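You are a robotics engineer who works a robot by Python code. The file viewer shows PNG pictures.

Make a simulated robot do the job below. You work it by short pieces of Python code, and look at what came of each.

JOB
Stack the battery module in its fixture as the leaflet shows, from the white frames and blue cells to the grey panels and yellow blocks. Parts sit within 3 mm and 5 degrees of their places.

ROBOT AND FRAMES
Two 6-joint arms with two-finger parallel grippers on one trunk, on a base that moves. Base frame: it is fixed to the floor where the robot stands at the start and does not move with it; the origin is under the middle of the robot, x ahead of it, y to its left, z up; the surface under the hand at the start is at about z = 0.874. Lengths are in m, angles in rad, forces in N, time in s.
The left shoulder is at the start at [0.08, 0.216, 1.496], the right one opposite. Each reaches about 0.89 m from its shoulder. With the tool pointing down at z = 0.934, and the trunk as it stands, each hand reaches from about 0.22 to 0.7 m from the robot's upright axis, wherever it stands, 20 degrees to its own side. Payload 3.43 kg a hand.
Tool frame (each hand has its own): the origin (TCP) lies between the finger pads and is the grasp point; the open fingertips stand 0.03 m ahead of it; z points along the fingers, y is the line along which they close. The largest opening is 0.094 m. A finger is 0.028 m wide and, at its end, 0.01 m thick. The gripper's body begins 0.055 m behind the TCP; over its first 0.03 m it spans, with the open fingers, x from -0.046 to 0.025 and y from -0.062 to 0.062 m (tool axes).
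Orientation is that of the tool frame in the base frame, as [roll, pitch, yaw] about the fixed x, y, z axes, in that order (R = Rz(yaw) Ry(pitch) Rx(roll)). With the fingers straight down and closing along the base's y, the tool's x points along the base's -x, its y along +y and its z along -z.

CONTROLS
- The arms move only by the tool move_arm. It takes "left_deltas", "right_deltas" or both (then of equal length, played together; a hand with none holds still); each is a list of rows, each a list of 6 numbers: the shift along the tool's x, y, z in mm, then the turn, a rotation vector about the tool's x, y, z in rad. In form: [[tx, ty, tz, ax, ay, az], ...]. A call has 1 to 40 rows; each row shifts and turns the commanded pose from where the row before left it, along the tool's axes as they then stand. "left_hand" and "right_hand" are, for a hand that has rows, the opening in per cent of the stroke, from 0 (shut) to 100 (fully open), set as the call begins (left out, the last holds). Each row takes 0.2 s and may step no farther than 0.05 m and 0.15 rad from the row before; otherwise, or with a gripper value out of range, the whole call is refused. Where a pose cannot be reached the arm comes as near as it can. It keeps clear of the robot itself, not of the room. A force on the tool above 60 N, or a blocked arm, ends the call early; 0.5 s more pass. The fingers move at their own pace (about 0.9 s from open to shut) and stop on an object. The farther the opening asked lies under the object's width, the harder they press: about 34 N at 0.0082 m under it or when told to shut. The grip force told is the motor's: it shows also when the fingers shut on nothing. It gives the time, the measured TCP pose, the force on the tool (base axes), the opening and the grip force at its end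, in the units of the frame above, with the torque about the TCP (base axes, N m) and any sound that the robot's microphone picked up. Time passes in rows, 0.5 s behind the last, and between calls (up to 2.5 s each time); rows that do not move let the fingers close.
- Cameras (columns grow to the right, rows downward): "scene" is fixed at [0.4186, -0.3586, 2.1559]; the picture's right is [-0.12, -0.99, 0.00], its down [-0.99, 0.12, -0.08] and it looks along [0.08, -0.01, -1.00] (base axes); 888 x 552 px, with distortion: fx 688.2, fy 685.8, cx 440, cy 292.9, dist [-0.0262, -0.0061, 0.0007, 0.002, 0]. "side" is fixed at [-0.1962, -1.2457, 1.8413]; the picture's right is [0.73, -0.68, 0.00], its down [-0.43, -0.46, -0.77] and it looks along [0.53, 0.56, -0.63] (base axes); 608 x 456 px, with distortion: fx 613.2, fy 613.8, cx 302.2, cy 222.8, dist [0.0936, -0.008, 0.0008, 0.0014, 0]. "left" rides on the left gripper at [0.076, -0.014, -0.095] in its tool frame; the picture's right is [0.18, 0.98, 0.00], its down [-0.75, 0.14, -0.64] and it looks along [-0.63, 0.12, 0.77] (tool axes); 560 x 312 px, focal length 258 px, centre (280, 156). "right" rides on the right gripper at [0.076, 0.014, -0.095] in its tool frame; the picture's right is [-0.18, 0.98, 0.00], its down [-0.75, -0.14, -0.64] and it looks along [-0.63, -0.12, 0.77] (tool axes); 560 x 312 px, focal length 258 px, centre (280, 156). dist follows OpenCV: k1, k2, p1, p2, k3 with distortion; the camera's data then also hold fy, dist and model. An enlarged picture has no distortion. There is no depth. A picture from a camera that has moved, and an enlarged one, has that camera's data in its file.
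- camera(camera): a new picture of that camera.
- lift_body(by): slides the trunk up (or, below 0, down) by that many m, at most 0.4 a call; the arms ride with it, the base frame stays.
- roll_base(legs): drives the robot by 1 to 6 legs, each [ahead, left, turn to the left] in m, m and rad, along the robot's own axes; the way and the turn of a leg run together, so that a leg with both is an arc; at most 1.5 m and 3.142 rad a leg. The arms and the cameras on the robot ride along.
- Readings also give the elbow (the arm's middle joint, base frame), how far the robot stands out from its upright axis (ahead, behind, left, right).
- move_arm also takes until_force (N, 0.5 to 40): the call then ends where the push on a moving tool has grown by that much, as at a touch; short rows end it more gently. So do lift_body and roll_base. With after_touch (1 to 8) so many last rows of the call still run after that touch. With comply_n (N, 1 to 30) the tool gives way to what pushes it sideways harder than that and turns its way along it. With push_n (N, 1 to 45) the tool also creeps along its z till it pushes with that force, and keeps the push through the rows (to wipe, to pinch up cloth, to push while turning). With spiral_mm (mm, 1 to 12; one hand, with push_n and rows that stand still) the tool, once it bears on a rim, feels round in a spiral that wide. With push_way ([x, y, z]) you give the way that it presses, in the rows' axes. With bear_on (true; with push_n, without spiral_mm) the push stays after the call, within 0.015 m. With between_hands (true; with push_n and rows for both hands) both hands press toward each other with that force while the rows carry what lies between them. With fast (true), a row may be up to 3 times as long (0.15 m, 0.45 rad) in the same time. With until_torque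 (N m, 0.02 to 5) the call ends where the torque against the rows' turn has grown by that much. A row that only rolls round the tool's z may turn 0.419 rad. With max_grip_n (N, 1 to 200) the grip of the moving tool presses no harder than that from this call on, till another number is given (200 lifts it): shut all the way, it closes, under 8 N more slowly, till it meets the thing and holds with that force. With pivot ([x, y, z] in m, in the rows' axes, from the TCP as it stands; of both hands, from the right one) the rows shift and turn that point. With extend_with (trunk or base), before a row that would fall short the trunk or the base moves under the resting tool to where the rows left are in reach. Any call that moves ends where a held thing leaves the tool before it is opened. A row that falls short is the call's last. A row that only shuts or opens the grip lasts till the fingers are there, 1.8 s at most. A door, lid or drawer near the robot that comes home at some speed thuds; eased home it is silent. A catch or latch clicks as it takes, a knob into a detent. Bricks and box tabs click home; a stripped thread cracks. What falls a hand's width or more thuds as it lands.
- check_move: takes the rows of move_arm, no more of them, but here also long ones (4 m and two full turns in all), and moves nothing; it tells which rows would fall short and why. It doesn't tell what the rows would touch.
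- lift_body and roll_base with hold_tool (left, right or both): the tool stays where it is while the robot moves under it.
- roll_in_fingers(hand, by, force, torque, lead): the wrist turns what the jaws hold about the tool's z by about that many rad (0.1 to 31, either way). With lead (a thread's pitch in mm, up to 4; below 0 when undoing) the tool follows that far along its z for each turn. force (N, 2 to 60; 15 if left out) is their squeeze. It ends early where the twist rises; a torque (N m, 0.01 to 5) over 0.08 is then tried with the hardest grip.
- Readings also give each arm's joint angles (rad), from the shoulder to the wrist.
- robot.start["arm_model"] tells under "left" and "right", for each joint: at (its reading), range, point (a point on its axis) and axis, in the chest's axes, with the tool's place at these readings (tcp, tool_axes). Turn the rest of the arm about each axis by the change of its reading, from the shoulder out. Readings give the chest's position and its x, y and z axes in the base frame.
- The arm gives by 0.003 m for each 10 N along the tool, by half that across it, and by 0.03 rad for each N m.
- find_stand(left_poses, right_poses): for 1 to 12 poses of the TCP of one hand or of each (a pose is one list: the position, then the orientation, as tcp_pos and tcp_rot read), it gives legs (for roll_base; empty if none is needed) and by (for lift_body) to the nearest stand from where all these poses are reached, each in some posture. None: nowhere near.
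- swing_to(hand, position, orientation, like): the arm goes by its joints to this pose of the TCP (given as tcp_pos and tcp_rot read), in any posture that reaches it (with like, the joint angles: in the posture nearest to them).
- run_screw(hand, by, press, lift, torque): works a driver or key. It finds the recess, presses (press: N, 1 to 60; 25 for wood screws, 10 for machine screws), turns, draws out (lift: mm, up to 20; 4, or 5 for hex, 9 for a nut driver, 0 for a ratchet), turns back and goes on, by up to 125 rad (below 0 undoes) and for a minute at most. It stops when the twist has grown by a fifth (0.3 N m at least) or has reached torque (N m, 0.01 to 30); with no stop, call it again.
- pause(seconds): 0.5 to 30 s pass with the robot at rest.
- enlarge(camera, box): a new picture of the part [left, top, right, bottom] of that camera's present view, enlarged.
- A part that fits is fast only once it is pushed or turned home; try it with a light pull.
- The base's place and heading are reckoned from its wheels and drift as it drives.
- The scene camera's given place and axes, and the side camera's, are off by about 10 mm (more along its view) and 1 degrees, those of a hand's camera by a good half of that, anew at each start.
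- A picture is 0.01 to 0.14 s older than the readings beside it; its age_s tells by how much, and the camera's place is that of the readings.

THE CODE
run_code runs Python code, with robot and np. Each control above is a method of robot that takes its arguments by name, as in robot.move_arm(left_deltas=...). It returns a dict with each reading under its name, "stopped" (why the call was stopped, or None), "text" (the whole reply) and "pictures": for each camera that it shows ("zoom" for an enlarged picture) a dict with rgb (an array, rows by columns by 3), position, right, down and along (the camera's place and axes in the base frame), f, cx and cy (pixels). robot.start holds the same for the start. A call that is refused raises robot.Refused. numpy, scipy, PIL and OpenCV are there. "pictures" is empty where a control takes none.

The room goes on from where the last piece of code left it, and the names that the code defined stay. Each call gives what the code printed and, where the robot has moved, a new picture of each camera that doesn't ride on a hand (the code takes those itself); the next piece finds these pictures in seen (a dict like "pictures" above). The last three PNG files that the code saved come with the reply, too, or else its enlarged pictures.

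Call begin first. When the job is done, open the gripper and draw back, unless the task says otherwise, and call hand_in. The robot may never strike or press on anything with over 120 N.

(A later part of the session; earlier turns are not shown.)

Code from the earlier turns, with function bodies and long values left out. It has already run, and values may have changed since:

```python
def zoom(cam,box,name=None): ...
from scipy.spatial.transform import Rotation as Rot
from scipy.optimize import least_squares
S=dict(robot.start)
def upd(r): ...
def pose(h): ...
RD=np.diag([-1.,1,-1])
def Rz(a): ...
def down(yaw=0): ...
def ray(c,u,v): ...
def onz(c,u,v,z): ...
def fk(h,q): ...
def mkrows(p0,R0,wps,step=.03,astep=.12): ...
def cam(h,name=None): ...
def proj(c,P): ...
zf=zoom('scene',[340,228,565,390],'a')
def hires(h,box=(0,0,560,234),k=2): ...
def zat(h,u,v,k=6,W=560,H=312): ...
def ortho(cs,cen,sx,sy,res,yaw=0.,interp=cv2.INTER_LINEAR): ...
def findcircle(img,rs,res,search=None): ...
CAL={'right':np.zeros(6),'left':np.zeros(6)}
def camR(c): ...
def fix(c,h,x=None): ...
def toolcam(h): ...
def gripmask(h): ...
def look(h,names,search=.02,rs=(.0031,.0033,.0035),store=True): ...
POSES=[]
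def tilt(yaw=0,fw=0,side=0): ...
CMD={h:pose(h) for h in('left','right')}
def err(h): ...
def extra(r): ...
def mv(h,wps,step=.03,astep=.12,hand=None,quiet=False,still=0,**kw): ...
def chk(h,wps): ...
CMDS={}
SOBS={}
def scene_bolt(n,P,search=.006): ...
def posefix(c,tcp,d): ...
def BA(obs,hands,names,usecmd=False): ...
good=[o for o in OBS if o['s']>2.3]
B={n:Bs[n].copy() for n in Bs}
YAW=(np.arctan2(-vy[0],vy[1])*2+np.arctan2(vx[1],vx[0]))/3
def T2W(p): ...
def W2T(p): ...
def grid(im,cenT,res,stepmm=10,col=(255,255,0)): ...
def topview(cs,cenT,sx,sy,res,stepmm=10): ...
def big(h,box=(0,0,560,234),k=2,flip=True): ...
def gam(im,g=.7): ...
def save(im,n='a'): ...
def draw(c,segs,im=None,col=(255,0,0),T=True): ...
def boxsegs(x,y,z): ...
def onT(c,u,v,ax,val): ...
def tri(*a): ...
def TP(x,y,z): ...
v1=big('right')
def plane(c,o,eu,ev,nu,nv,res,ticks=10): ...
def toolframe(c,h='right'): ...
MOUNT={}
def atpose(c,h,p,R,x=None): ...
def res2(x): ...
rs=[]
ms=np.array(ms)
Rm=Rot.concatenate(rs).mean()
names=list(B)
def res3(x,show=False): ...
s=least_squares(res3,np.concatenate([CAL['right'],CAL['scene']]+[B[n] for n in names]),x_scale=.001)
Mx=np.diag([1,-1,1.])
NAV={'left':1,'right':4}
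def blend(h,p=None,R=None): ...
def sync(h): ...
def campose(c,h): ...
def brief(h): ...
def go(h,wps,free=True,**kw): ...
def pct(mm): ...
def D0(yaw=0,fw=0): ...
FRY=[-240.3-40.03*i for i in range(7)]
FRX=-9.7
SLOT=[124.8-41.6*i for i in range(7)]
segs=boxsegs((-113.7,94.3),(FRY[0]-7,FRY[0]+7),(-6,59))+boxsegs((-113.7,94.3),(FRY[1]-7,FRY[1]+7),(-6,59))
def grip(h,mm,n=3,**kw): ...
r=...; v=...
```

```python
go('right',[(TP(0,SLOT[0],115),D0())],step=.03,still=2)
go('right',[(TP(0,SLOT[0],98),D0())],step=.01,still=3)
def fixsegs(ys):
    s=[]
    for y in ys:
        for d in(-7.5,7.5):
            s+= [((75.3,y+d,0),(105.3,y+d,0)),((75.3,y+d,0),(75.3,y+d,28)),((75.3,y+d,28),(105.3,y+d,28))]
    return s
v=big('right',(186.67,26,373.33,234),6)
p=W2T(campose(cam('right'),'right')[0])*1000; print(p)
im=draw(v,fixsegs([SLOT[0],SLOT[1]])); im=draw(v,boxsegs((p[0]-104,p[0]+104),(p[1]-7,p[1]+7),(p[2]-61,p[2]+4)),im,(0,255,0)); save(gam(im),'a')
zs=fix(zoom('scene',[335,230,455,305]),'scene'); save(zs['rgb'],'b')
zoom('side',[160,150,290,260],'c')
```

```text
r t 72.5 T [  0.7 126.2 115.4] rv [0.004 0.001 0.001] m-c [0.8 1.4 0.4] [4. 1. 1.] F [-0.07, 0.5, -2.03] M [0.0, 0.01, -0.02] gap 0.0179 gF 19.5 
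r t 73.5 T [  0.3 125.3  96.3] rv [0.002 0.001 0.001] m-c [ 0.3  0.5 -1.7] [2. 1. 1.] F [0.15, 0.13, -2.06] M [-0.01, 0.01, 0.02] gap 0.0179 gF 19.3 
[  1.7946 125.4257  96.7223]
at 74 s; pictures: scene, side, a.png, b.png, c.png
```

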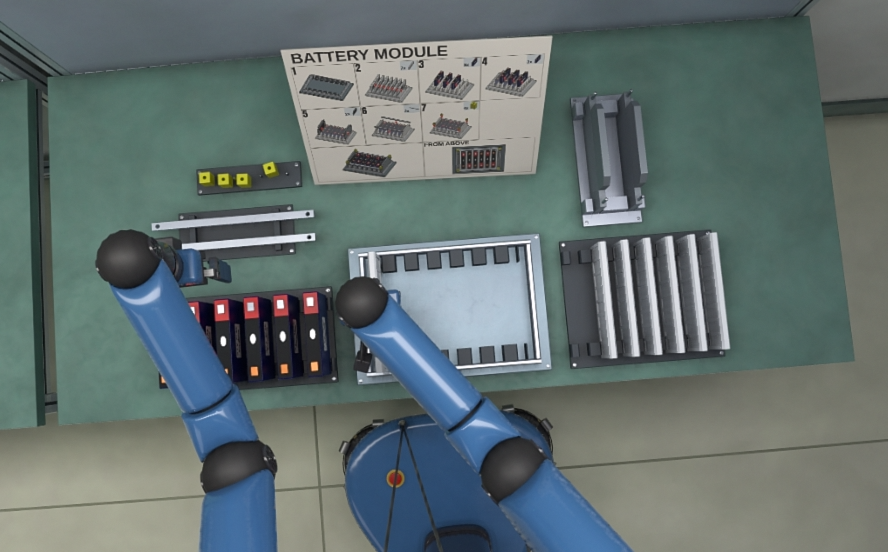

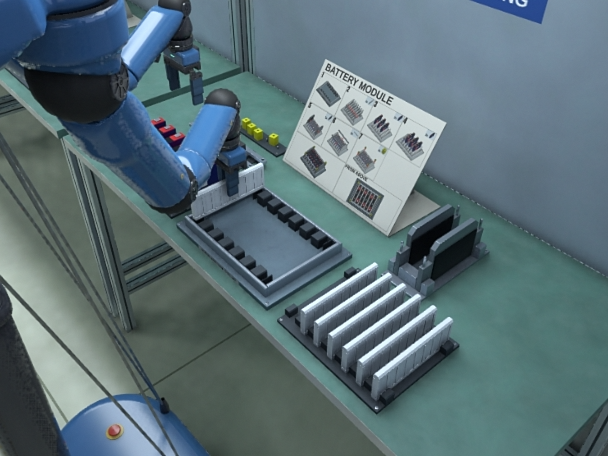

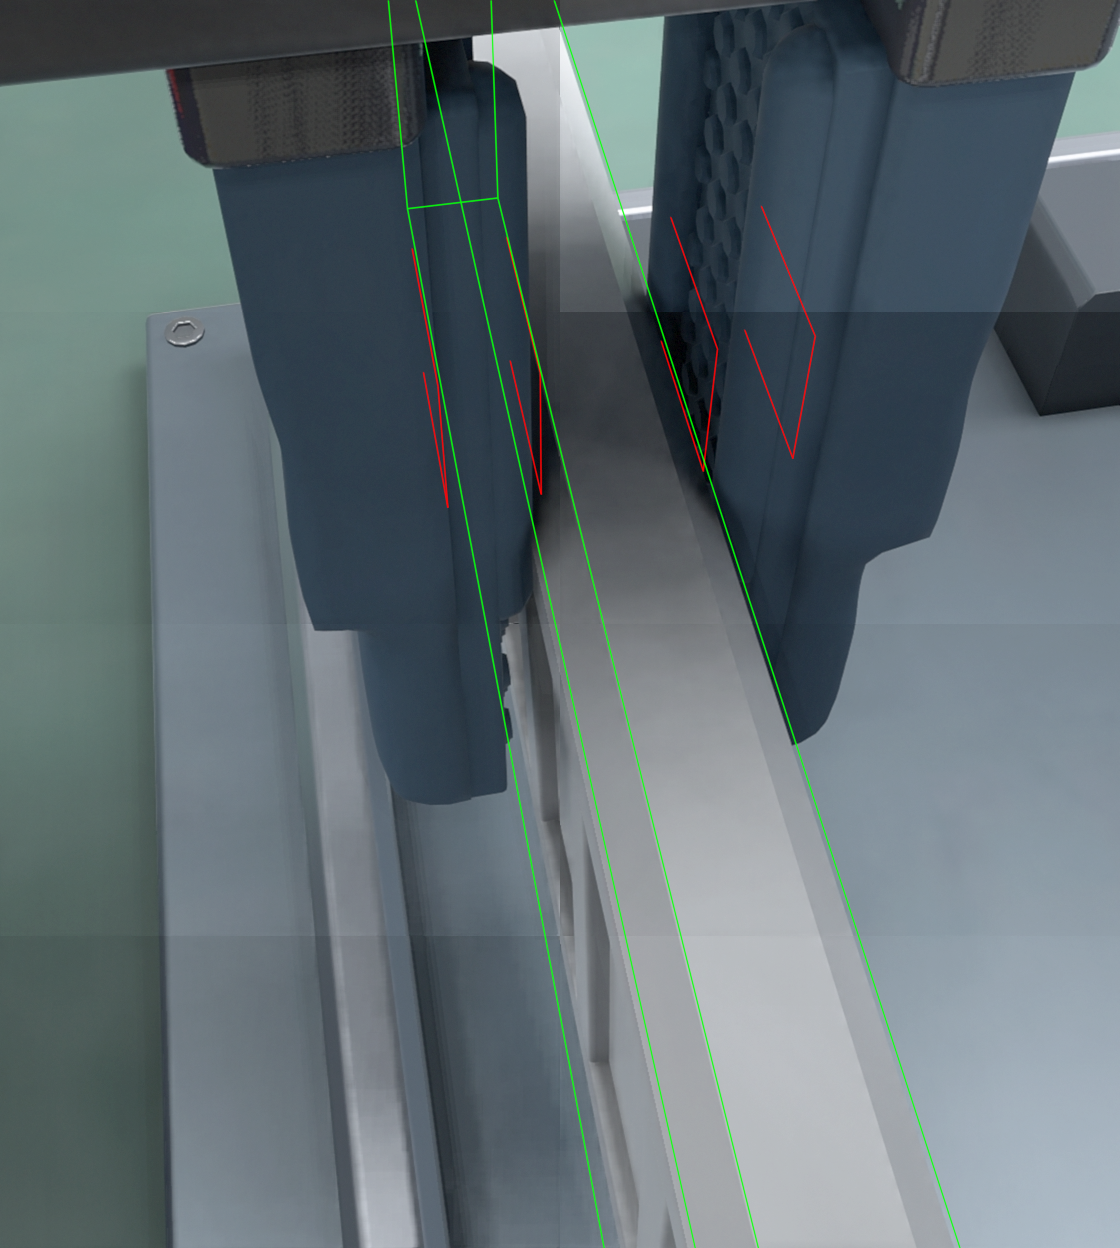

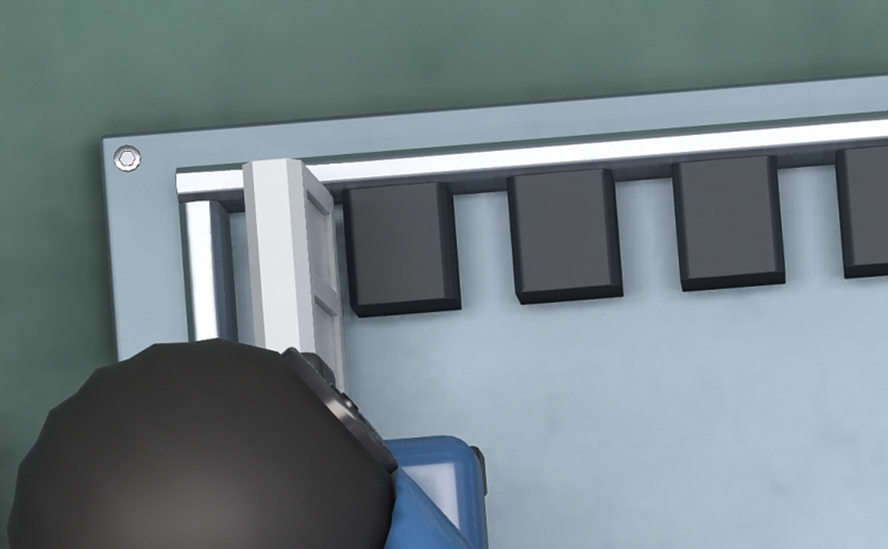

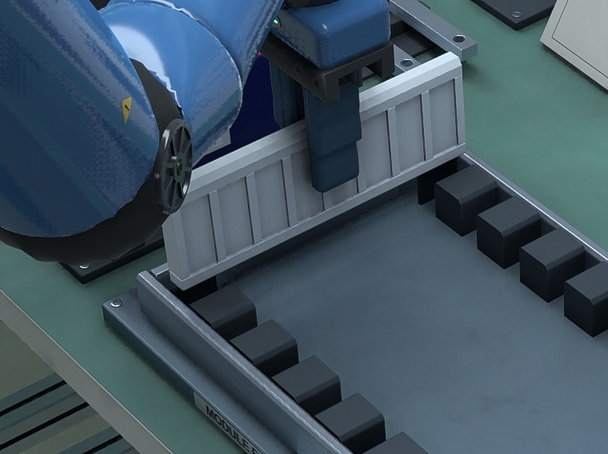

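```python
print(onT(zs,254.5,161,2,105),onT(zs,288.5,159,2,105),onT(zs,243.5,164,2,101),onT(zs,301,162,2,101),onT(zs,335,201,2,36.5),onT(zs,127,159,2,0))
for z in (88,80):
    r=go('right',(TP(0,SLOT[0],z),D0()),step=.002,until_force=5,free=False,still=3)
    if r['bad']: break
```

```text
[103.034  130.0924 105.    ] [102.8555 122.069  105.    ] [103.1006 133.1437 101.    ] [102.4696 119.553  101.    ] [101.1058 117.7668  36.5   ] [121.1012 173.3619   0.    ]
r t 75.3 T [ -1.6 126.5  89.5] rv [0.002 0.001 0.001] m-c [-1.5  1.7  1.5] [2. 1. 1.] F [-0.15, -0.18, -1.8] M [0.01, -0.01, -0.01] gap 0.0179 gF 19.2 
r t 76.9 T [  0.1 125.9  79.6] rv [ 0.002 -0.001  0.001] m-c [ 0.2  1.1 -0.4] [ 2. -1.  1.] F [1.96, -0.53, -0.79] M [-0.01, -0.05, -0.04] gap 0.0179 gF 19.6
at 77 s; pictures: scene, side
```

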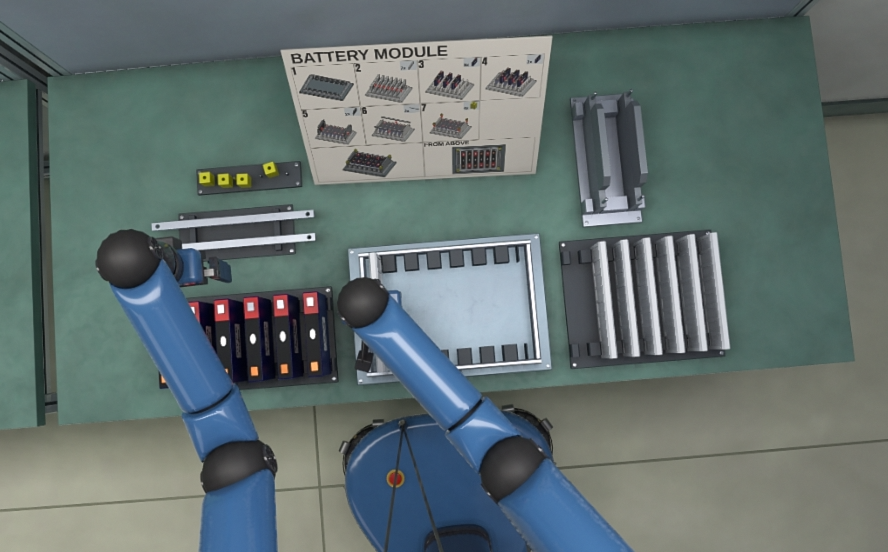

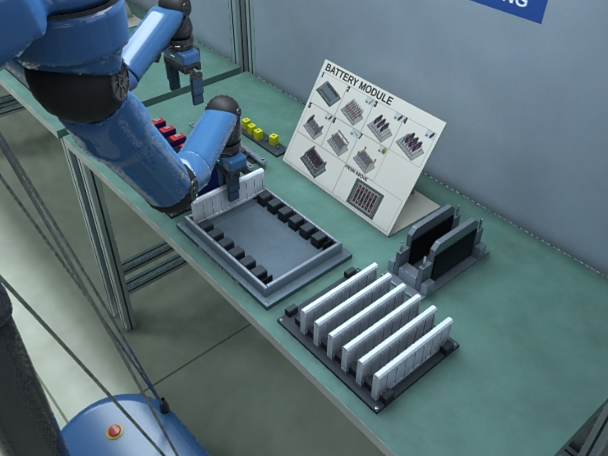

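```python
go('right',(TP(1.2,SLOT[0]-.6,80),D0()),free=False,still=3)
for z in (64,61.5,60):
    r=go('right',(TP(1.2,SLOT[0]-.6,z),D0()),step=.002,until_force=7,free=False,still=3)
    if r['bad']: break
```

```text
r t 77.8 T [  1.6 124.4  79.5] rv [0.002 0.001 0.001] m-c [ 0.4  0.2 -0.5] [2. 1. 1.] F [0.76, 0.41, -1.61] M [0.02, -0.01, 0.03] gap 0.0179 gF 19.6 
r t 80.2 T [  1.5 124.3  65. ] rv [0.004 0.001 0.001] m-c [0.3 0.1 1. ] [4. 1. 1.] F [0.13, 0.28, -1.65] M [0.06, -0.02, -0.06] gap 0.0179 gF 19.9 
r t 81.4 T [  0.9 124.1  61.5] rv [0.002 0.001 0.001] m-c [-0.3 -0.1  0. ] [2. 1. 1.] F [0.09, 0.14, -1.72] M [0.01, -0.02, 0.0] gap 0.0179 gF 19.8 
r t 82.4 T [  1.5 125.4  61.5] rv [0.002 0.001 0.001] m-c [0.3 1.2 1.5] [2. 1. 1.] F [-0.09, 0.09, -1.06] M [0.01, 0.07, -0.02] gap 0.0179 gF 20.5
at 82 s; pictures: scene, side
```

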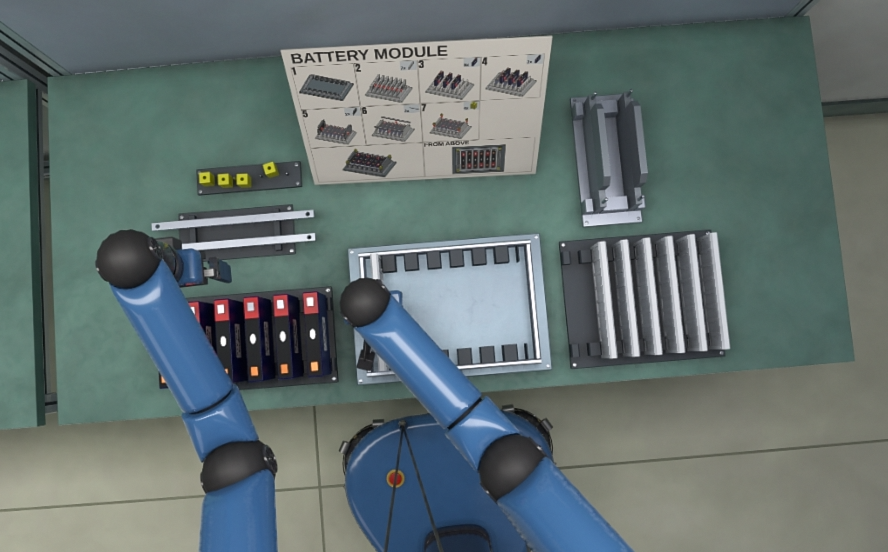

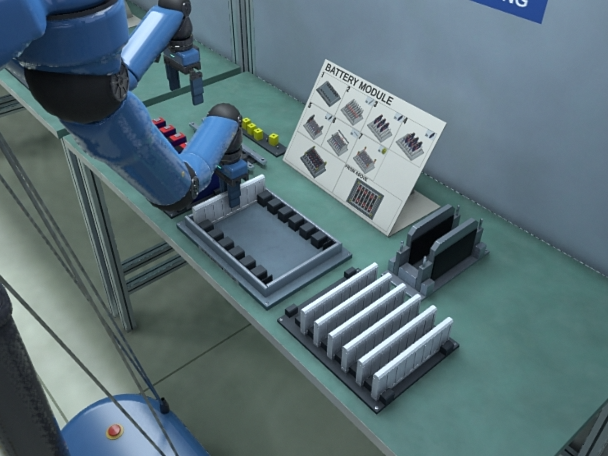

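```python
r=go('right',(TP(1.2,SLOT[0]-.6,59),D0()),step=.002,free=False,still=3)
grip('right',25,4)
go('right',(TP(1.2,SLOT[0]-.6,80),D0()),step=.005,still=1)
go('right',(TP(1.2,SLOT[0]-.6,120),D0()),step=.02,still=2)
go('right',[(TP(FRX,FRY[1],120),D0())],hand=pct(26),still=2)
zs=fix(zoom('scene',[340,228,565,390]),'scene')
save(plane(zs,[125,185,69],[0,-1,0],[-1,0,0],370,250,.33),'a')
```

```text
r t 83.3 T [  1.4 125.5  61.5] rv [0.002 0.001 0.001] m-c [0.2 1.3 2.5] [2. 1. 1.] F [1.05, -1.06, 2.71] M [0.0, 0.05, 0.01] gap 0.0179 gF 19.1 
r t 85.8 T [  1.4 124.   61.6] rv [0.002 0.001 0.001] m-c [ 0.2 -0.2  2.6] [2. 1. 1.] F [0.03, -0.11, -0.22] M [0.03, 0.0, -0.01] gap 0.0251 gF 0.1 
r t 87.4 T [  1.7 124.6  81.1] rv [0.002 0.001 0.001] m-c [0.5 0.4 1.1] [2. 1. 1.] F [0.5, -0.5, 0.3] M [0.0, 0.01, -0.02] gap 0.0251 gF 0.1 
r t 88.2 T [  0.  123.4 119.8] rv [0.002 0.001 0.001] m-c [-1.2 -0.7 -0.2] [2. 1. 1.] F [-0.05, -0.27, 0.13] M [-0.03, 0.0, 0.02] gap 0.0251 gF 0.0 
r t 91.7 T [  -8.4 -280.3  120.9] rv [0.002 0.001 0.001] m-c [1.3 0.  0.9] [2. 1. 1.] F [-0.31, -0.25, 0.03] M [0.0, 0.0, 0.01] gap 0.0251 gF 0.1
at 92 s; pictures: scene, side, a.png
```

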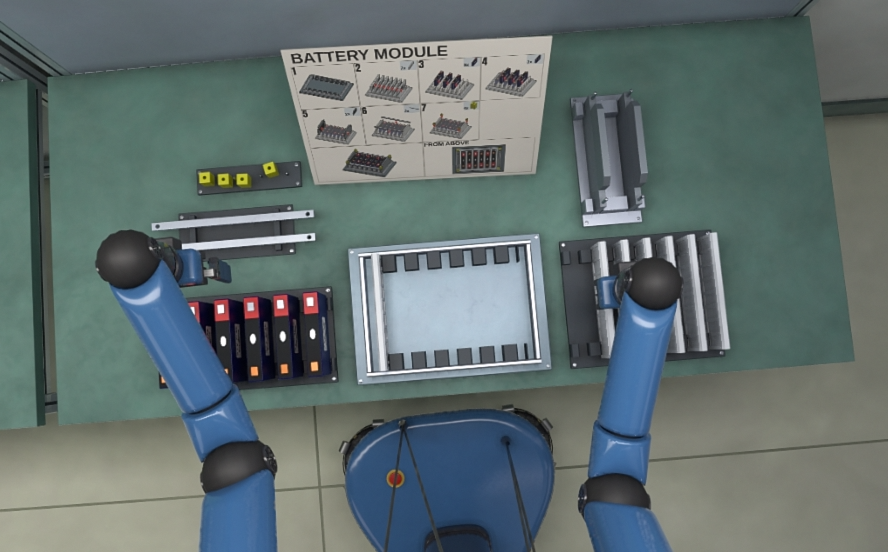

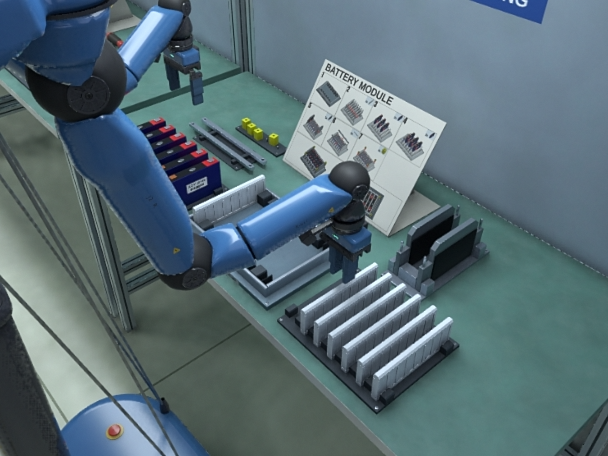

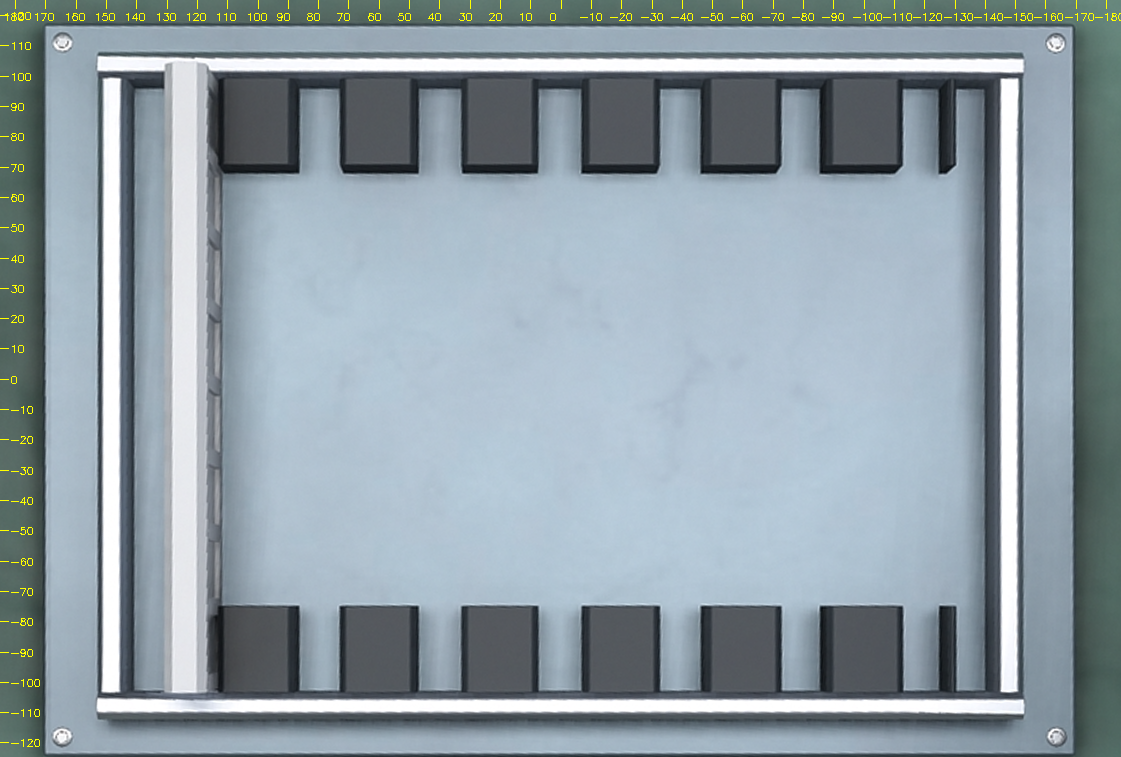

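```python
def Fm(h):
    F=np.array(S.get(h+'_mean force') if S.get('_mean') else S[h+'_force']); return F@Rz(YAW)
def frame(i,dx=1.0,dy=-.3):
    h='right'
    go(h,(TP(FRX,FRY[i]-.3,120),D0()),hand=pct(27),still=2,quiet=True)
    go(h,(TP(FRX,FRY[i]-.3,100),D0()),step=.01,still=2,quiet=True)
    r=go(h,(TP(FRX,FRY[i]-.3,55),D0()),step=.005,until_force=6,quiet=True)
    if r['bad']: return False
    grip(h,0,4,max_grip_n=25)
    if not .016<S[h+'_finger_gap']<.020: return False
    go(h,(TP(FRX,FRY[i]-.3,80),D0()),step=.005,free=False,quiet=True)
    r=go(h,(TP(FRX,FRY[i]-.3,115),D0()),step=.02,still=3)
    if r['bad'] or Fm(h)[2]>-1: return False
    x,y=dx,SLOT[i]+dy
    r=go(h,[(TP(x,y-15,115),D0())],step=.03,quiet=True)
    if r['bad']: return False
    r=go(h,[(TP(x,y,108),D0()),(TP(x,y,97),D0())],step=.008,still=3)
    if r['bad']: return False
    r=go(h,(TP(x,y,80),D0()),step=.002,until_force=6,free=False,still=4)
    if r['bad']: return False
    F=Fm(h); x+=np.clip(F[0]*.4,-1.2,1.2) if abs(F[0])>.8 else 0; y+=np.clip(F[1]*.3,-1,1) if abs(F[1])>.8 else 0
    r=go(h,(TP(x,y,62),D0()),step=.002,until_force=7,free=False,still=3)
    if r['bad']: return False
    for z in (60.5,59.5,58.5,57.5):
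        r=go(h,(TP(x,y,z),D0()),step=.002,free=False,still=3,quiet=True)
        if Fm(h)[2]>0.3: break
    brief(h)
    grip(h,25,4)
    go(h,(TP(x,y,80),D0()),step=.005,quiet=True,free=False)
    r=go(h,(TP(x,y,120),D0()),step=.02,still=2)
    return not r['bad']
for i in (1,2):
    ok=frame(i); print(i,ok)
    if not ok: break
```

```text
r t 98.6 T [  -8.5 -281.9   55.9] rv [0.001 0.004 0.   ] m-c [ 0.9 -1.   0.8] [1. 3. 0.] F [-0.13, 0.04, 0.07] M [0.02, 0.0, -0.02] gap 0.0179 gF 20.4 
r t 101.1 T [ -10.3 -279.6  116.8] rv [0.001 0.004 0.   ] m-c [-0.6  1.   1.8] [1. 4. 0.] F [-0.14, 0.05, -0.87] M [-0.02, 0.01, -0.03] gap 0.0179 gF 20.4 
1 False
at 101 s; pictures: scene, side
```

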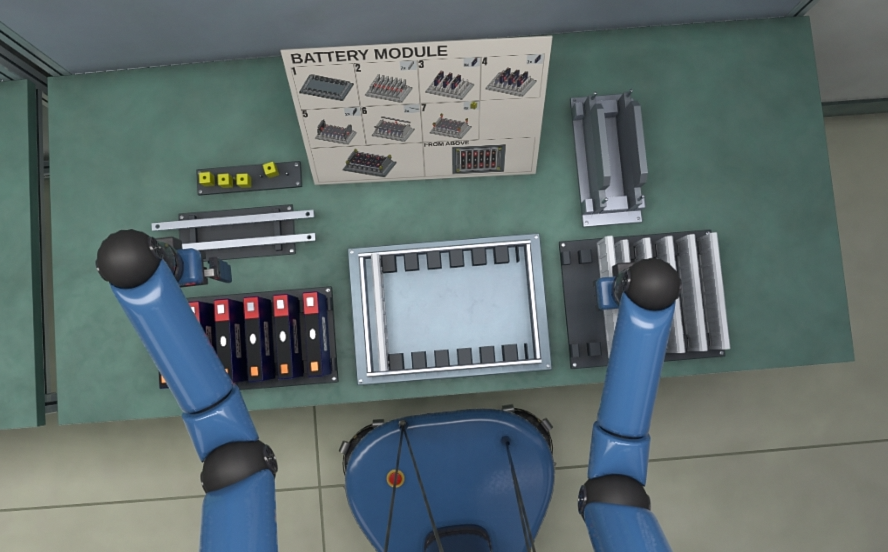

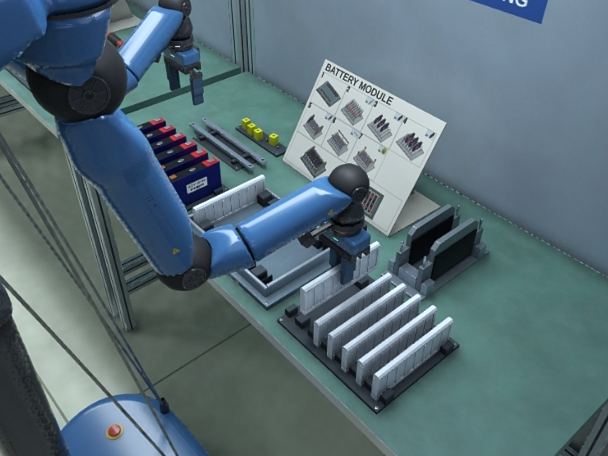

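```python
r=upd(robot.pause(seconds=2)); extra(r); brief('right'); print(r['text'])
zoom('side',[270,220,420,335],'a')
```

```text
r t 103.1 T [ -10.5 -279.5  116.7] rv [0.001 0.004 0.   ] m-c [-0.7  0.9  1.4] [1. 3. 0.] F [0.03, -0.11, -1.51] M [0.02, 0.01, 0.05] gap 0.0179 gF 20.7 
t: 103.1
left_tcp_pos: [0.5759, 0.0145, 1.0903]
left_tcp_rot: [3.141, 0.0, 3.134]
left_force: [0.6, -0.1, 0.6]
left_mean force: [0.07, -0.02, 0.07]
left_wrist_torque: [0.02, -0.02, 0.03]
left_finger_gap: 0.0941
left_finger_force: 0.1
left_joint angles: [0.283, 0.511, 0.0, 1.485, 0.0, -1.997, -0.283]
left_elbow: [0.2803, -0.0676, 1.1979]
right_tcp_pos: [0.4686, -0.6625, 0.9908]
right_tcp_rot: [3.141, -0.004, 3.105]
right_force: [-0.1, -0.7, -2.0]
right_mean force: [0.03, -0.11, -1.51]
right_wrist_torque: [0.02, 0.01, 0.05]
right_finger_gap: 0.0179
right_finger_force: 20.7
right_joint angles: [0.257, 0.152, 0.0, 1.698, 0.0, -1.854, -0.227]
right_elbow: [0.1643, -0.5796, 1.1448]
trunk travel left (down, up): [-0.827, 0.013]
robot x, y, heading: [-0.0006, -0.3414, -0.001]
stands out: [0.623, 0.333, 0.421, 0.368]
chest position: [-0.002, -0.3402, 1.496]
chest axes: [[1.0, -0.0065, -0.0004], [0.0065, 1.0, 0.0001], [0.0004, -0.0001, 1.0]]
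at 103 s; pictures: scene, side, a.png
```

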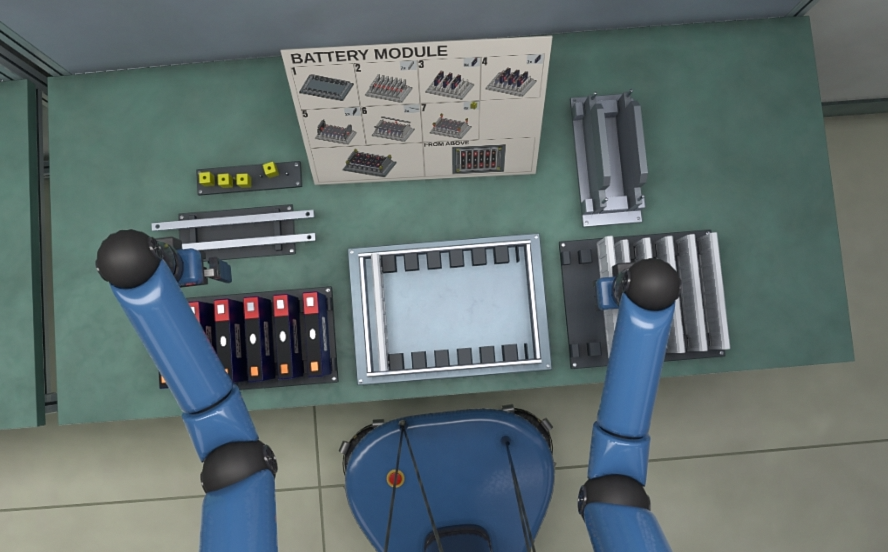

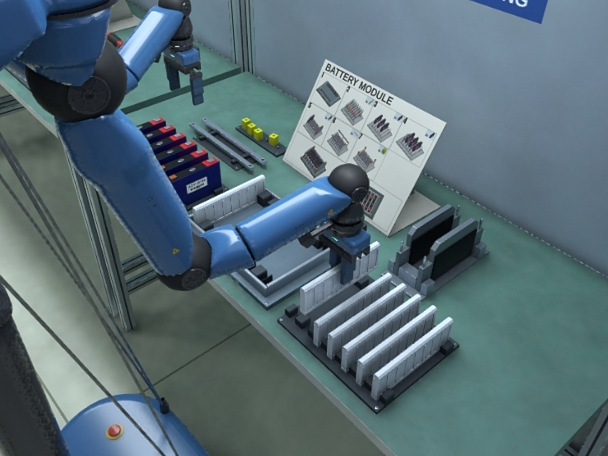

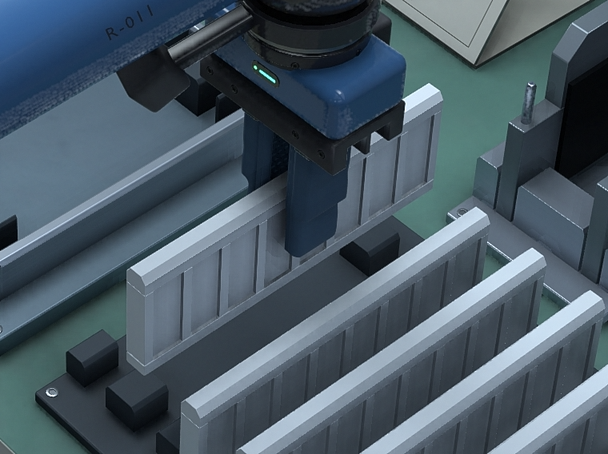

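```python
def fpick(i):
    h='right'
    go(h,(TP(FRX,FRY[i]-.3,120),D0()),hand=pct(27),still=2,quiet=True)
    go(h,(TP(FRX,FRY[i]-.3,100),D0()),step=.01,still=2,quiet=True)
    r=go(h,(TP(FRX,FRY[i]-.3,55),D0()),step=.005,until_force=6,quiet=True)
    if r['bad']: return False
    grip(h,0,4,max_grip_n=25)
    if not .016<S[h+'_finger_gap']<.020: return False
    go(h,(TP(FRX,FRY[i]-.3,80),D0()),step=.005,free=False,quiet=True)
    r=go(h,(TP(FRX,FRY[i]-.3,115),D0()),step=.02,still=5)
    return not(r['bad'] or Fm(h)[2]>-.7)
def fplace(i,dx=1.0,dy=-.3):
    h='right'; x,y=dx,SLOT[i]+dy
    r=go(h,[(TP(x,y-15,115),D0())],step=.03,quiet=True)
    if r['bad']: return False
    r=go(h,[(TP(x,y,108),D0()),(TP(x,y,97),D0())],step=.008,still=3)
    if r['bad']: return False
    r=go(h,(TP(x,y,80),D0()),step=.002,until_force=6,free=False,still=4)
    if r['bad']: return False
    F=Fm(h); x+=np.clip(F[0]*.4,-1.2,1.2) if abs(F[0])>.8 else 0; y+=np.clip(F[1]*.3,-1,1) if abs(F[1])>.8 else 0
    r=go(h,(TP(x,y,62),D0()),step=.002,until_force=7,free=False,still=3)
    if r['bad']: return False
    for z in (60.5,59.5,58.5,57.5):
        r=go(h,(TP(x,y,z),D0()),step=.002,free=False,still=3,quiet=True)
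        if Fm(h)[2]>0.3: break
    brief(h)
    grip(h,25,4)
    go(h,(TP(x,y,80),D0()),step=.005,quiet=True,free=False)
    r=go(h,(TP(x,y,120),D0()),step=.02,still=2)
    return not r['bad']
print(fplace(1) and fpick(2) and fplace(2))
```

```text
r t 107.7 T [ 2.  83.4 96.3] rv [-0.003 -0.005  0.   ] m-c [ 1.   0.4 -0.7] [-3. -5.  0.] F [0.01, 0.11, -1.57] M [0.0, 0.02, -0.02] gap 0.0179 gF 21.0 
r t 110.5 T [-0.1 82.3 80.1] rv [-0.003 -0.005  0.   ] m-c [-1.1 -0.6  0.1] [-3. -5.  0.] F [0.18, 0.01, -1.52] M [-0.01, 0.0, -0.03] gap 0.0179 gF 20.3 
r t 113.1 T [-0.1 82.  61.8] rv [-0.002  0.001  0.001] m-c [-1.2 -0.9 -0.2] [-2.  1.  1.] F [0.36, 0.44, -1.37] M [0.03, 0.0, -0.02] gap 0.0179 gF 20.0 
r t 114.0 T [ 0.2 82.1 61.6] rv [-0.002  0.003  0.001] m-c [-0.9 -0.8  1.1] [-1.  3.  1.] F [0.17, -0.02, 2.24] M [-0.02, 0.04, 0.01] gap 0.0179 gF 20.4 
r t 115.8 T [ 1.  82.  61.7] rv [-0.002  0.003  0.001] m-c [-0.1 -0.9  1.2] [-1.  3.  1.] F [0.2, -0.06, -0.2] M [-0.02, 0.02, -0.02] gap 0.0252 gF 0.2 
r t 117.8 T [ -2.3  83.2 120. ] rv [-0.002  0.003  0.001] m-c [-3.3  0.4  0. ] [-1.  3.  1.] F [-0.4, -0.48, 0.46] M [-0.02, 0.01, -0.01] gap 0.0252 gF 0.2 
r t 126.5 T [  -8.8 -321.4   55.4] rv [0.001 0.001 0.   ] m-c [ 0.7 -0.6  0.4] [1. 1. 0.] F [-0.22, 0.14, 0.49] M [0.06, 0.0, 0.0] gap 0.0182 gF 20.2 
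r t 129.3 T [  -9.8 -322.1  113.6] rv [0.001 0.001 0.   ] m-c [-0.1 -1.5 -1.4] [1. 1. 0.] F [0.14, -0.07, -1.46] M [0.02, 0.02, 0.01] gap 0.0182 gF 20.2 
r t 134.0 T [ 0.5 40.6 96.3] rv [-0.002  0.001  0.   ] m-c [-0.5 -0.7 -0.7] [-2.  1.  0.] F [-0.18, 0.05, -1.67] M [0.01, 0.01, 0.0] gap 0.0182 gF 20.3 
r t 136.8 T [ 0.9 41.6 80. ] rv [-0.002  0.001  0.   ] m-c [-0.   0.3  0. ] [-2.  1.  0.] F [-0.46, 0.26, -1.69] M [0.03, 0.04, -0.02] gap 0.0182 gF 20.4 
r t 139.4 T [ 1.  40.9 60.7] rv [0.001 0.001 0.   ] m-c [-0.  -0.4 -1.3] [1. 1. 0.] F [0.27, -0.05, -1.99] M [0.03, 0.01, 0.0] gap 0.0182 gF 19.9 
r t 141.2 T [ 1.5 41.  60.4] rv [0.001 0.001 0.   ] m-c [ 0.5 -0.3  0.9] [1. 1. 0.] F [-0.78, -0.55, 2.91] M [0.0, 0.01, 0.01] gap 0.0182 gF 20.3 
r t 143.2 T [ 1.7 41.2 59.8] rv [-0.002  0.001  0.   ] m-c [ 0.7 -0.1  0.3] [-2.  1.  0.] F [0.02, -0.16, -0.03] M [-0.05, 0.01, 0.0] gap 0.0254 gF 0.0 
r t 145.4 T [  0.8  41.7 119.8] rv [-0.002  0.001  0.   ] m-c [-0.1  0.4 -0.2] [-2.  1.  0.] F [-0.02, 0.09, 0.52] M [-0.02, -0.01, -0.02] gap 0.0254 gF 0.1 
True
at 145 s; pictures: scene, side
```

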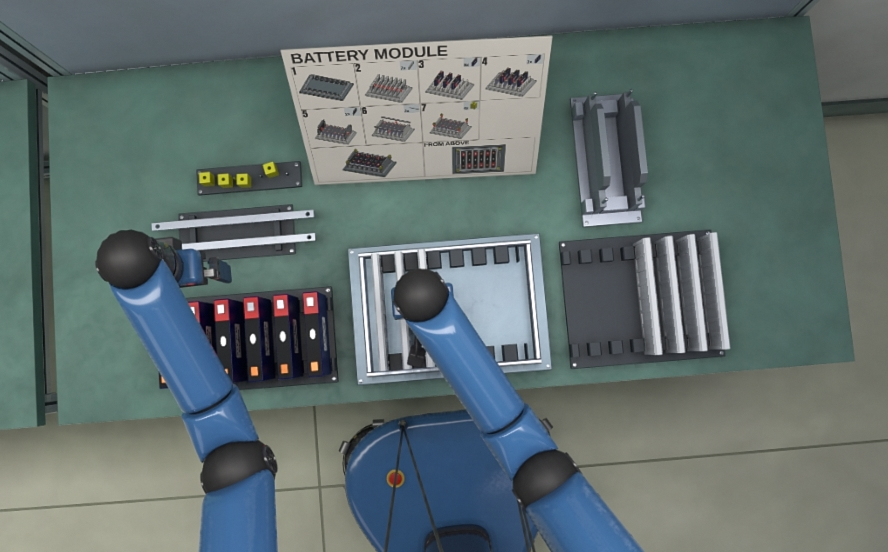

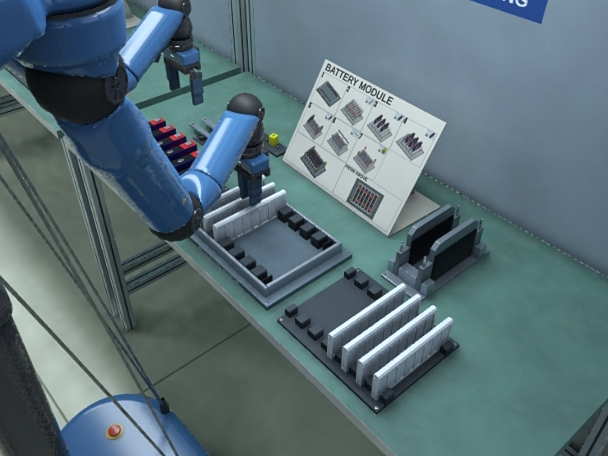

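```python
print(fpick(3) and fplace(3) and fpick(4) and fplace(4))
```

```text
r t 153.9 T [  -9.7 -360.4   54.3] rv [ 0.001  0.003 -0.001] m-c [-0.1  0.3 -0.6] [ 1.  3. -1.] F [-0.08, 0.0, 0.05] M [-0.03, -0.01, 0.04] gap 0.018 gF 20.1 
r t 157.0 T [  -8.9 -361.4  113.5] rv [ 0.001  0.003 -0.001] m-c [ 0.8 -0.8 -1.5] [ 1.  3. -1.] F [-0.02, 0.14, -1.43] M [0.0, -0.01, 0.01] gap 0.018 gF 20.7 
r t 161.7 T [ 0.3 -0.5 97.8] rv [ 0.001  0.003 -0.001] m-c [-0.7 -0.1  0.8] [ 1.  3. -1.] F [0.03, 0.08, -2.09] M [-0.01, 0.0, -0.01] gap 0.018 gF 19.8 
r t 164.5 T [ 1.5  0.1 80.1] rv [ 0.001  0.003 -0.001] m-c [0.5 0.4 0.1] [ 1.  3. -1.] F [-0.19, 0.15, -1.75] M [-0.02, -0.01, 0.02] gap 0.018 gF 20.6 
r t 167.1 T [ 0.9  0.2 62.5] rv [-0.003  0.001 -0.001] m-c [-0.1  0.5  0.5] [-3.  1. -1.] F [-1.12, -0.24, -1.8] M [0.0, 0.07, -0.03] gap 0.018 gF 20.1 
r t 169.8 T [ 1.8 -0.6 62.1] rv [-0.001  0.005 -0.002] m-c [ 0.8 -0.3  3.6] [-0.  5. -2.] F [0.26, -0.7, 0.54] M [0.01, 0.2, 0.02] gap 0.018 gF 20.6 
r t 171.0 T [ 1.7 -0.2 59.2] rv [-0.001  0.005 -0.002] m-c [0.7 0.1 0.7] [-0.  5. -2.] F [-0.14, -0.09, 0.36] M [0.0, -0.01, 0.0] gap 0.0252 gF 0.0 
r t 173.3 T [  2.3  -0.3 120.7] rv [ 0.002  0.004 -0.002] m-c [ 1.3 -0.   0.7] [ 2.  4. -2.] F [-0.23, -0.04, 0.45] M [0.0, 0.01, -0.02] gap 0.0252 gF 0.1 
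r t 181.9 T [  -9.3 -401.2   55.5] rv [0.003 0.003 0.001] m-c [ 0.3 -0.4  0.4] [2. 3. 1.] F [0.04, 0.11, 0.05] M [0.0, -0.01, 0.01] gap 0.0183 gF 21.0 
r t 184.7 T [  -8.7 -399.8  114.2] rv [0.003 0.003 0.001] m-c [ 1.   0.9 -0.8] [3. 3. 1.] F [-0.1, 0.14, -1.5] M [-0.03, -0.05, -0.02] gap 0.0183 gF 21.1 
r t 189.2 T [  1.5 -43.5  96.1] rv [ 0.001  0.005 -0.001] m-c [ 0.4 -1.7 -0.9] [ 1.  5. -1.] F [0.34, -0.02, -1.78] M [0.02, 0.02, -0.02] gap 0.0183 gF 20.2 
r t 192.0 T [ -0.4 -42.9  79.2] rv [-0.001 -0.005 -0.002] m-c [-1.5 -1.  -0.8] [-1. -5. -2.] F [0.26, -0.18, -1.81] M [-0.01, 0.02, -0.01] gap 0.0183 gF 21.1 
r t 194.6 T [  1.6 -44.2  61.8] rv [-0.001 -0.003 -0.002] m-c [ 0.5 -2.4 -0.2] [-1. -3. -2.] F [0.1, 0.28, -1.15] M [-0.02, -0.01, 0.03] gap 0.0183 gF 21.3 
r t 196.4 T [ -0.  -43.6  61.8] rv [0.001 0.    0.   ] m-c [-1.1 -1.7  2.3] [ 1. -0.  0.] F [-0.48, -0.35, 2.8] M [-0.03, 0.21, -0.03] gap 0.0183 gF 20.9 
r t 198.0 T [  1.2 -42.9  61.5] rv [0.001 0.    0.   ] m-c [ 0.1 -1.   2. ] [ 1. -0.  0.] F [0.05, 0.0, -0.14] M [-0.02, 0.0, 0.0] gap 0.0252 gF 0.0 
r t 200.3 T [ -0.4 -42.6 119.5] rv [0.001 0.    0.   ] m-c [-1.4 -0.7 -0.5] [ 1. -0.  0.] F [-0.65, -0.14, 0.36] M [0.0, -0.03, 0.0] gap 0.0252 gF 0.0 
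True
at 200 s; pictures: scene, side
```

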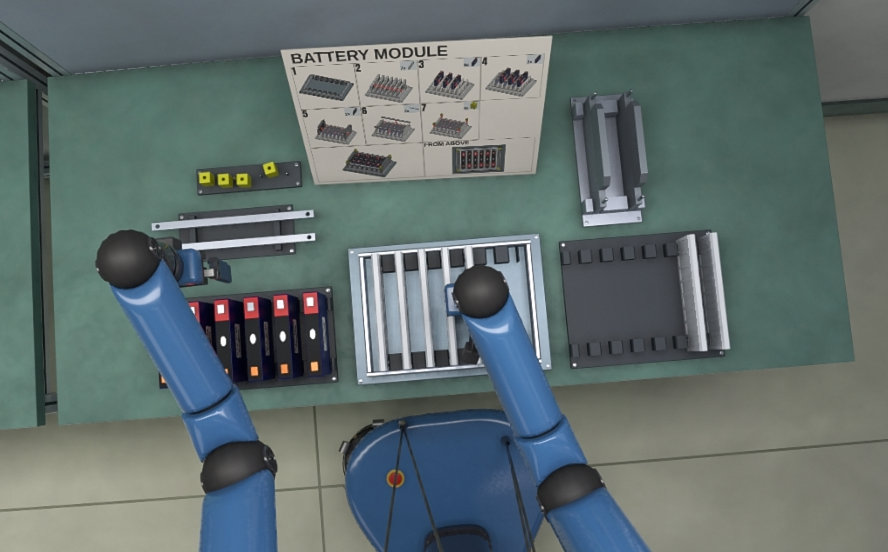

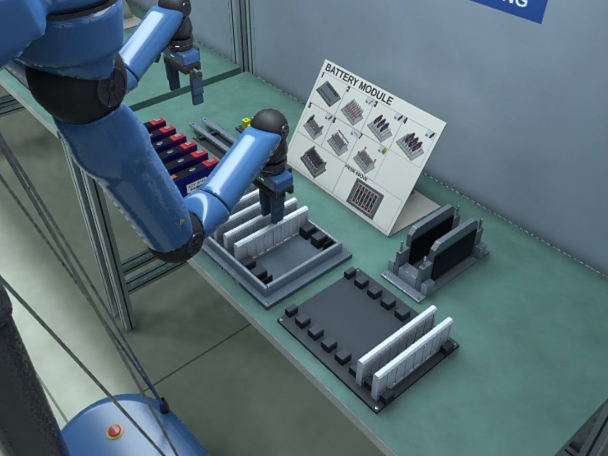

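```python
ok=fpick(5) and fplace(5,1.,0) and fpick(6) and fplace(6,1.,0); print(ok)
if ok:
    go('right',(TP(-10,-330,130),D0()),still=2)
    zs=fix(zoom('scene',[340,228,565,390]),'scene')
    save(plane(zs,[125,185,69],[0,-1,0],[-1,0,0],370,250,.33),'a')
```

```text
r t 209.0 T [  -6.8 -441.6   53.9] rv [-0.001 -0.006  0.   ] m-c [ 2.3 -0.8 -0.8] [-1. -6.  0.] F [-0.2, -0.15, 0.24] M [0.0, 0.02, 0.0] gap 0.018 gF 20.4 
r t 212.1 T [ -10.  -442.5  115.4] rv [-0.001 -0.004  0.   ] m-c [-0.4 -1.8  0.4] [-1. -4.  0.] F [-0.05, -0.11, -1.55] M [-0.05, -0.01, 0.02] gap 0.018 gF 20.1 
r t 216.7 T [  2.6 -83.8  95.5] rv [-0.001 -0.004  0.   ] m-c [ 1.5 -0.7 -1.5] [-1. -4.  0.] F [0.37, 0.41, -1.45] M [-0.01, -0.02, 0.0] gap 0.018 gF 20.1 
r t 219.5 T [  1.4 -83.5  80. ] rv [-0.003 -0.004  0.   ] m-c [ 0.3 -0.3  0. ] [-3. -4.  0.] F [-0.03, -0.58, -1.94] M [-0.03, 0.02, -0.03] gap 0.018 gF 20.5 
r t 222.1 T [  1.8 -84.6  62.5] rv [-0.001 -0.006  0.   ] m-c [ 0.7 -1.4  0.5] [-1. -6.  0.] F [2.3, -0.49, -1.02] M [0.01, 0.01, -0.03] gap 0.018 gF 20.3 
r t 223.9 T [  1.9 -84.3  61.9] rv [-0.001 -0.006  0.   ] m-c [ 0.8 -1.1  2.4] [-1. -6.  0.] F [1.94, -0.84, 3.15] M [-0.01, -0.21, 0.0] gap 0.018 gF 20.0 
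r t 225.5 T [  2.1 -84.1  61.7] rv [-0.001 -0.006  0.   ] m-c [ 1.  -1.   2.2] [-1. -6.  0.] F [0.08, -0.27, -0.24] M [0.0, -0.01, 0.03] gap 0.025 gF 0.1 
r t 227.7 T [  2.  -82.9 120.6] rv [-0.001 -0.006  0.   ] m-c [1.  0.2 0.6] [-1. -6.  0.] F [-0.4, -0.34, 0.3] M [0.01, -0.01, -0.01] gap 0.025 gF 0.0 
r t 236.5 T [  -8.7 -481.7   53.4] rv [-0.004 -0.     0.   ] m-c [ 0.8 -0.8 -1.3] [-3.  1.  0.] F [0.11, -0.04, -0.21] M [-0.02, 0.0, 0.01] gap 0.0181 gF 19.8 
r t 239.5 T [  -8.2 -480.8  114.9] rv [-0.004 -0.     0.   ] m-c [ 1.5 -0.1 -0.1] [-4.  0.  0.] F [-0.02, 0.05, -1.74] M [-0.01, 0.02, 0.0] gap 0.0181 gF 20.0 
r t 244.1 T [   1.8 -124.3   97.2] rv [-0.004 -0.     0.   ] m-c [0.8 0.5 0.2] [-4.  0.  0.] F [-0.38, 0.13, -1.66] M [0.02, 0.01, -0.04] gap 0.0181 gF 19.8 
r t 246.9 T [   1.  -125.2   78.5] rv [-0.004 -0.     0.   ] m-c [-0.  -0.4 -1.5] [-4.  0.  0.] F [0.04, 0.04, -1.44] M [-0.04, -0.02, 0.04] gap 0.0181 gF 20.4 
r t 249.5 T [   2.4 -125.    61.1] rv [-0.004 -0.     0.   ] m-c [ 1.4 -0.2 -0.9] [-4.  0.  0.] F [0.09, 0.07, -1.64] M [-0.01, -0.03, -0.02] gap 0.0181 gF 19.8 
r t 251.3 T [   1.8 -126.4   60.4] rv [-0.002 -0.002  0.   ] m-c [ 0.8 -1.6  0.9] [-2. -2.  0.] F [-0.88, -0.37, 2.19] M [-0.01, -0.2, -0.04] gap 0.0181 gF 19.8 
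r t 253.1 T [   2.2 -126.3   58.9] rv [-0.004 -0.     0.   ] m-c [ 1.2 -1.5 -0.6] [-4.  0.  0.] F [-0.27, -0.08, 0.03] M [0.01, 0.0, -0.03] gap 0.0252 gF 0.1 
r t 255.4 T [   1.1 -126.1  120.1] rv [-0.004 -0.     0.   ] m-c [ 0.1 -1.3  0.1] [-4.  0.  0.] F [0.18, -0.06, 0.65] M [0.03, -0.01, -0.03] gap 0.0252 gF 0.1 
True
r t 257.6 T [  -7.6 -330.4  129. ] rv [-0.004 -0.     0.   ] m-c [ 2.3 -0.5 -1. ] [-4.  0.  0.] F [0.18, -0.32, 0.15] M [-0.01, -0.02, 0.01] gap 0.0252 gF 0.1
at 258 s; pictures: scene, side, a.png
```

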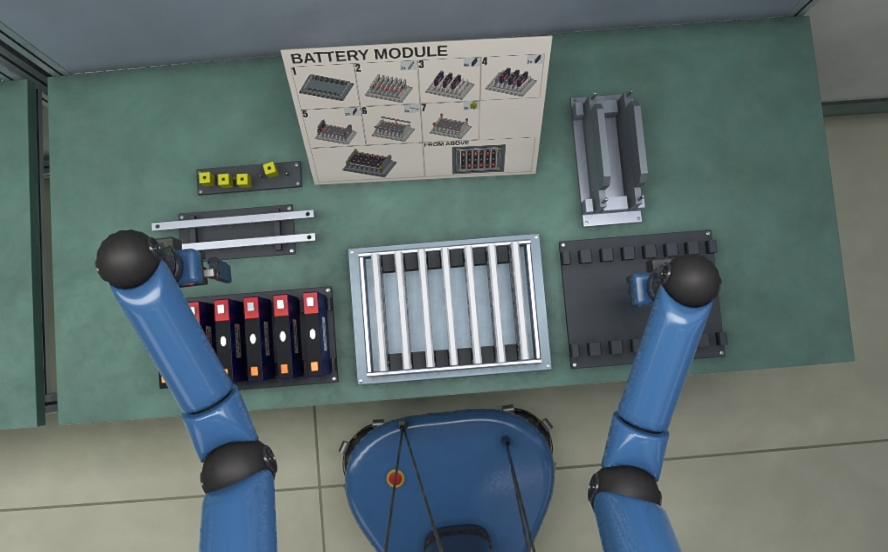

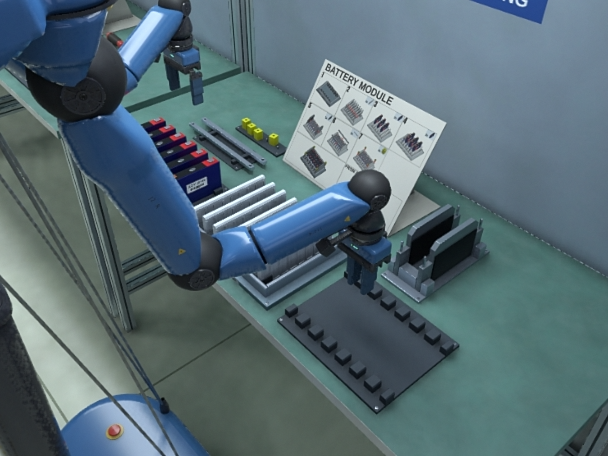

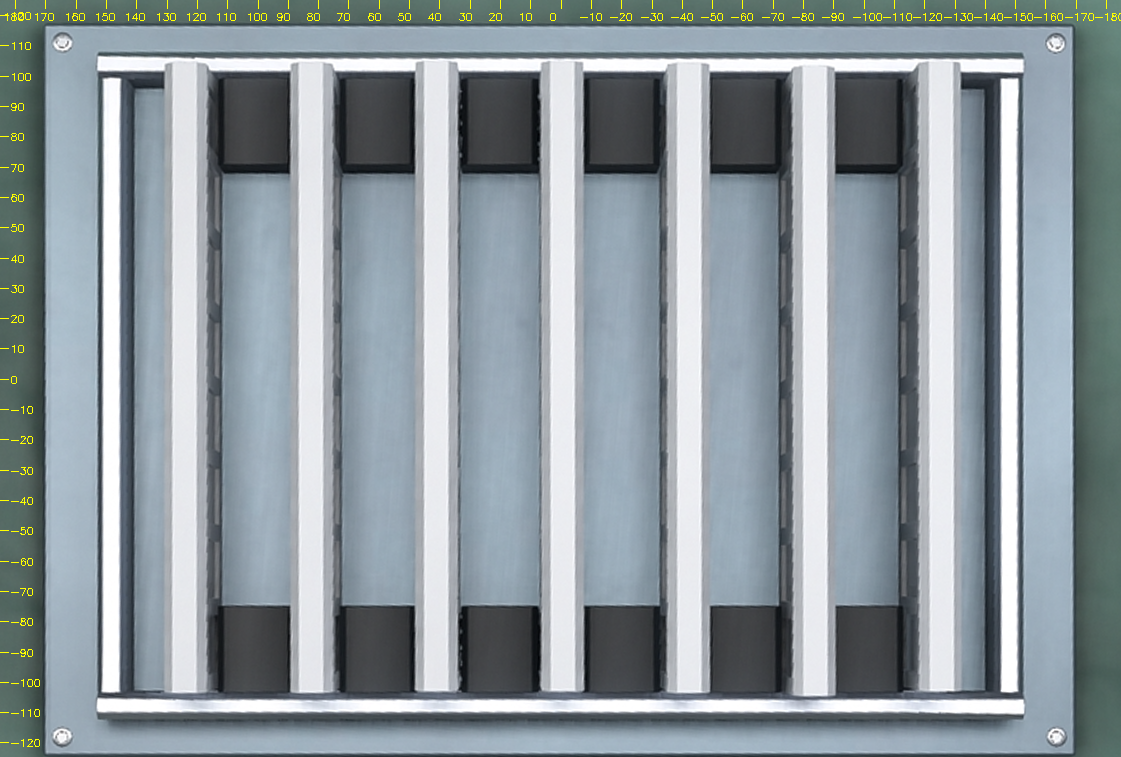

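```python
wp=[(TP(-100,-400,140),D0(-2.7))]
if chk('right',wp):
    go('right',wp,hand=100,still=2)
    v=big('right',(0,0,560,234),2); save(gam(v['rgb']),'a')
    go('right',(TP(-10,-330,140),D0()),still=2)
zc=fix(zoom('scene',[140,275,350,405]),'scene')
save(plane(zc,[70,540,85],[0,-1,0],[-1,0,0],330,200,.28),'b')
```

```text
every row is in reach
r t 262.7 T [-100.4 -400.8  138.9] rv [ 0.008  0.004 -2.702] m-c [-0.4 -0.8 -1.1] [ 4. -5. -2.] F [-0.35, -0.15, 0.2] M [-0.01, 0.0, 0.0] gap 0.0936 gF 0.1 
r t 268.1 T [  -9.4 -329.9  138.3] rv [-0.003  0.003 -0.004] m-c [ 0.6  0.  -1.7] [-2.  3. -4.] F [0.02, 0.19, -0.45] M [-0.03, 0.01, 0.0] gap 0.0936 gF 0.0
at 268 s; pictures: scene, side, a.png, b.png
```

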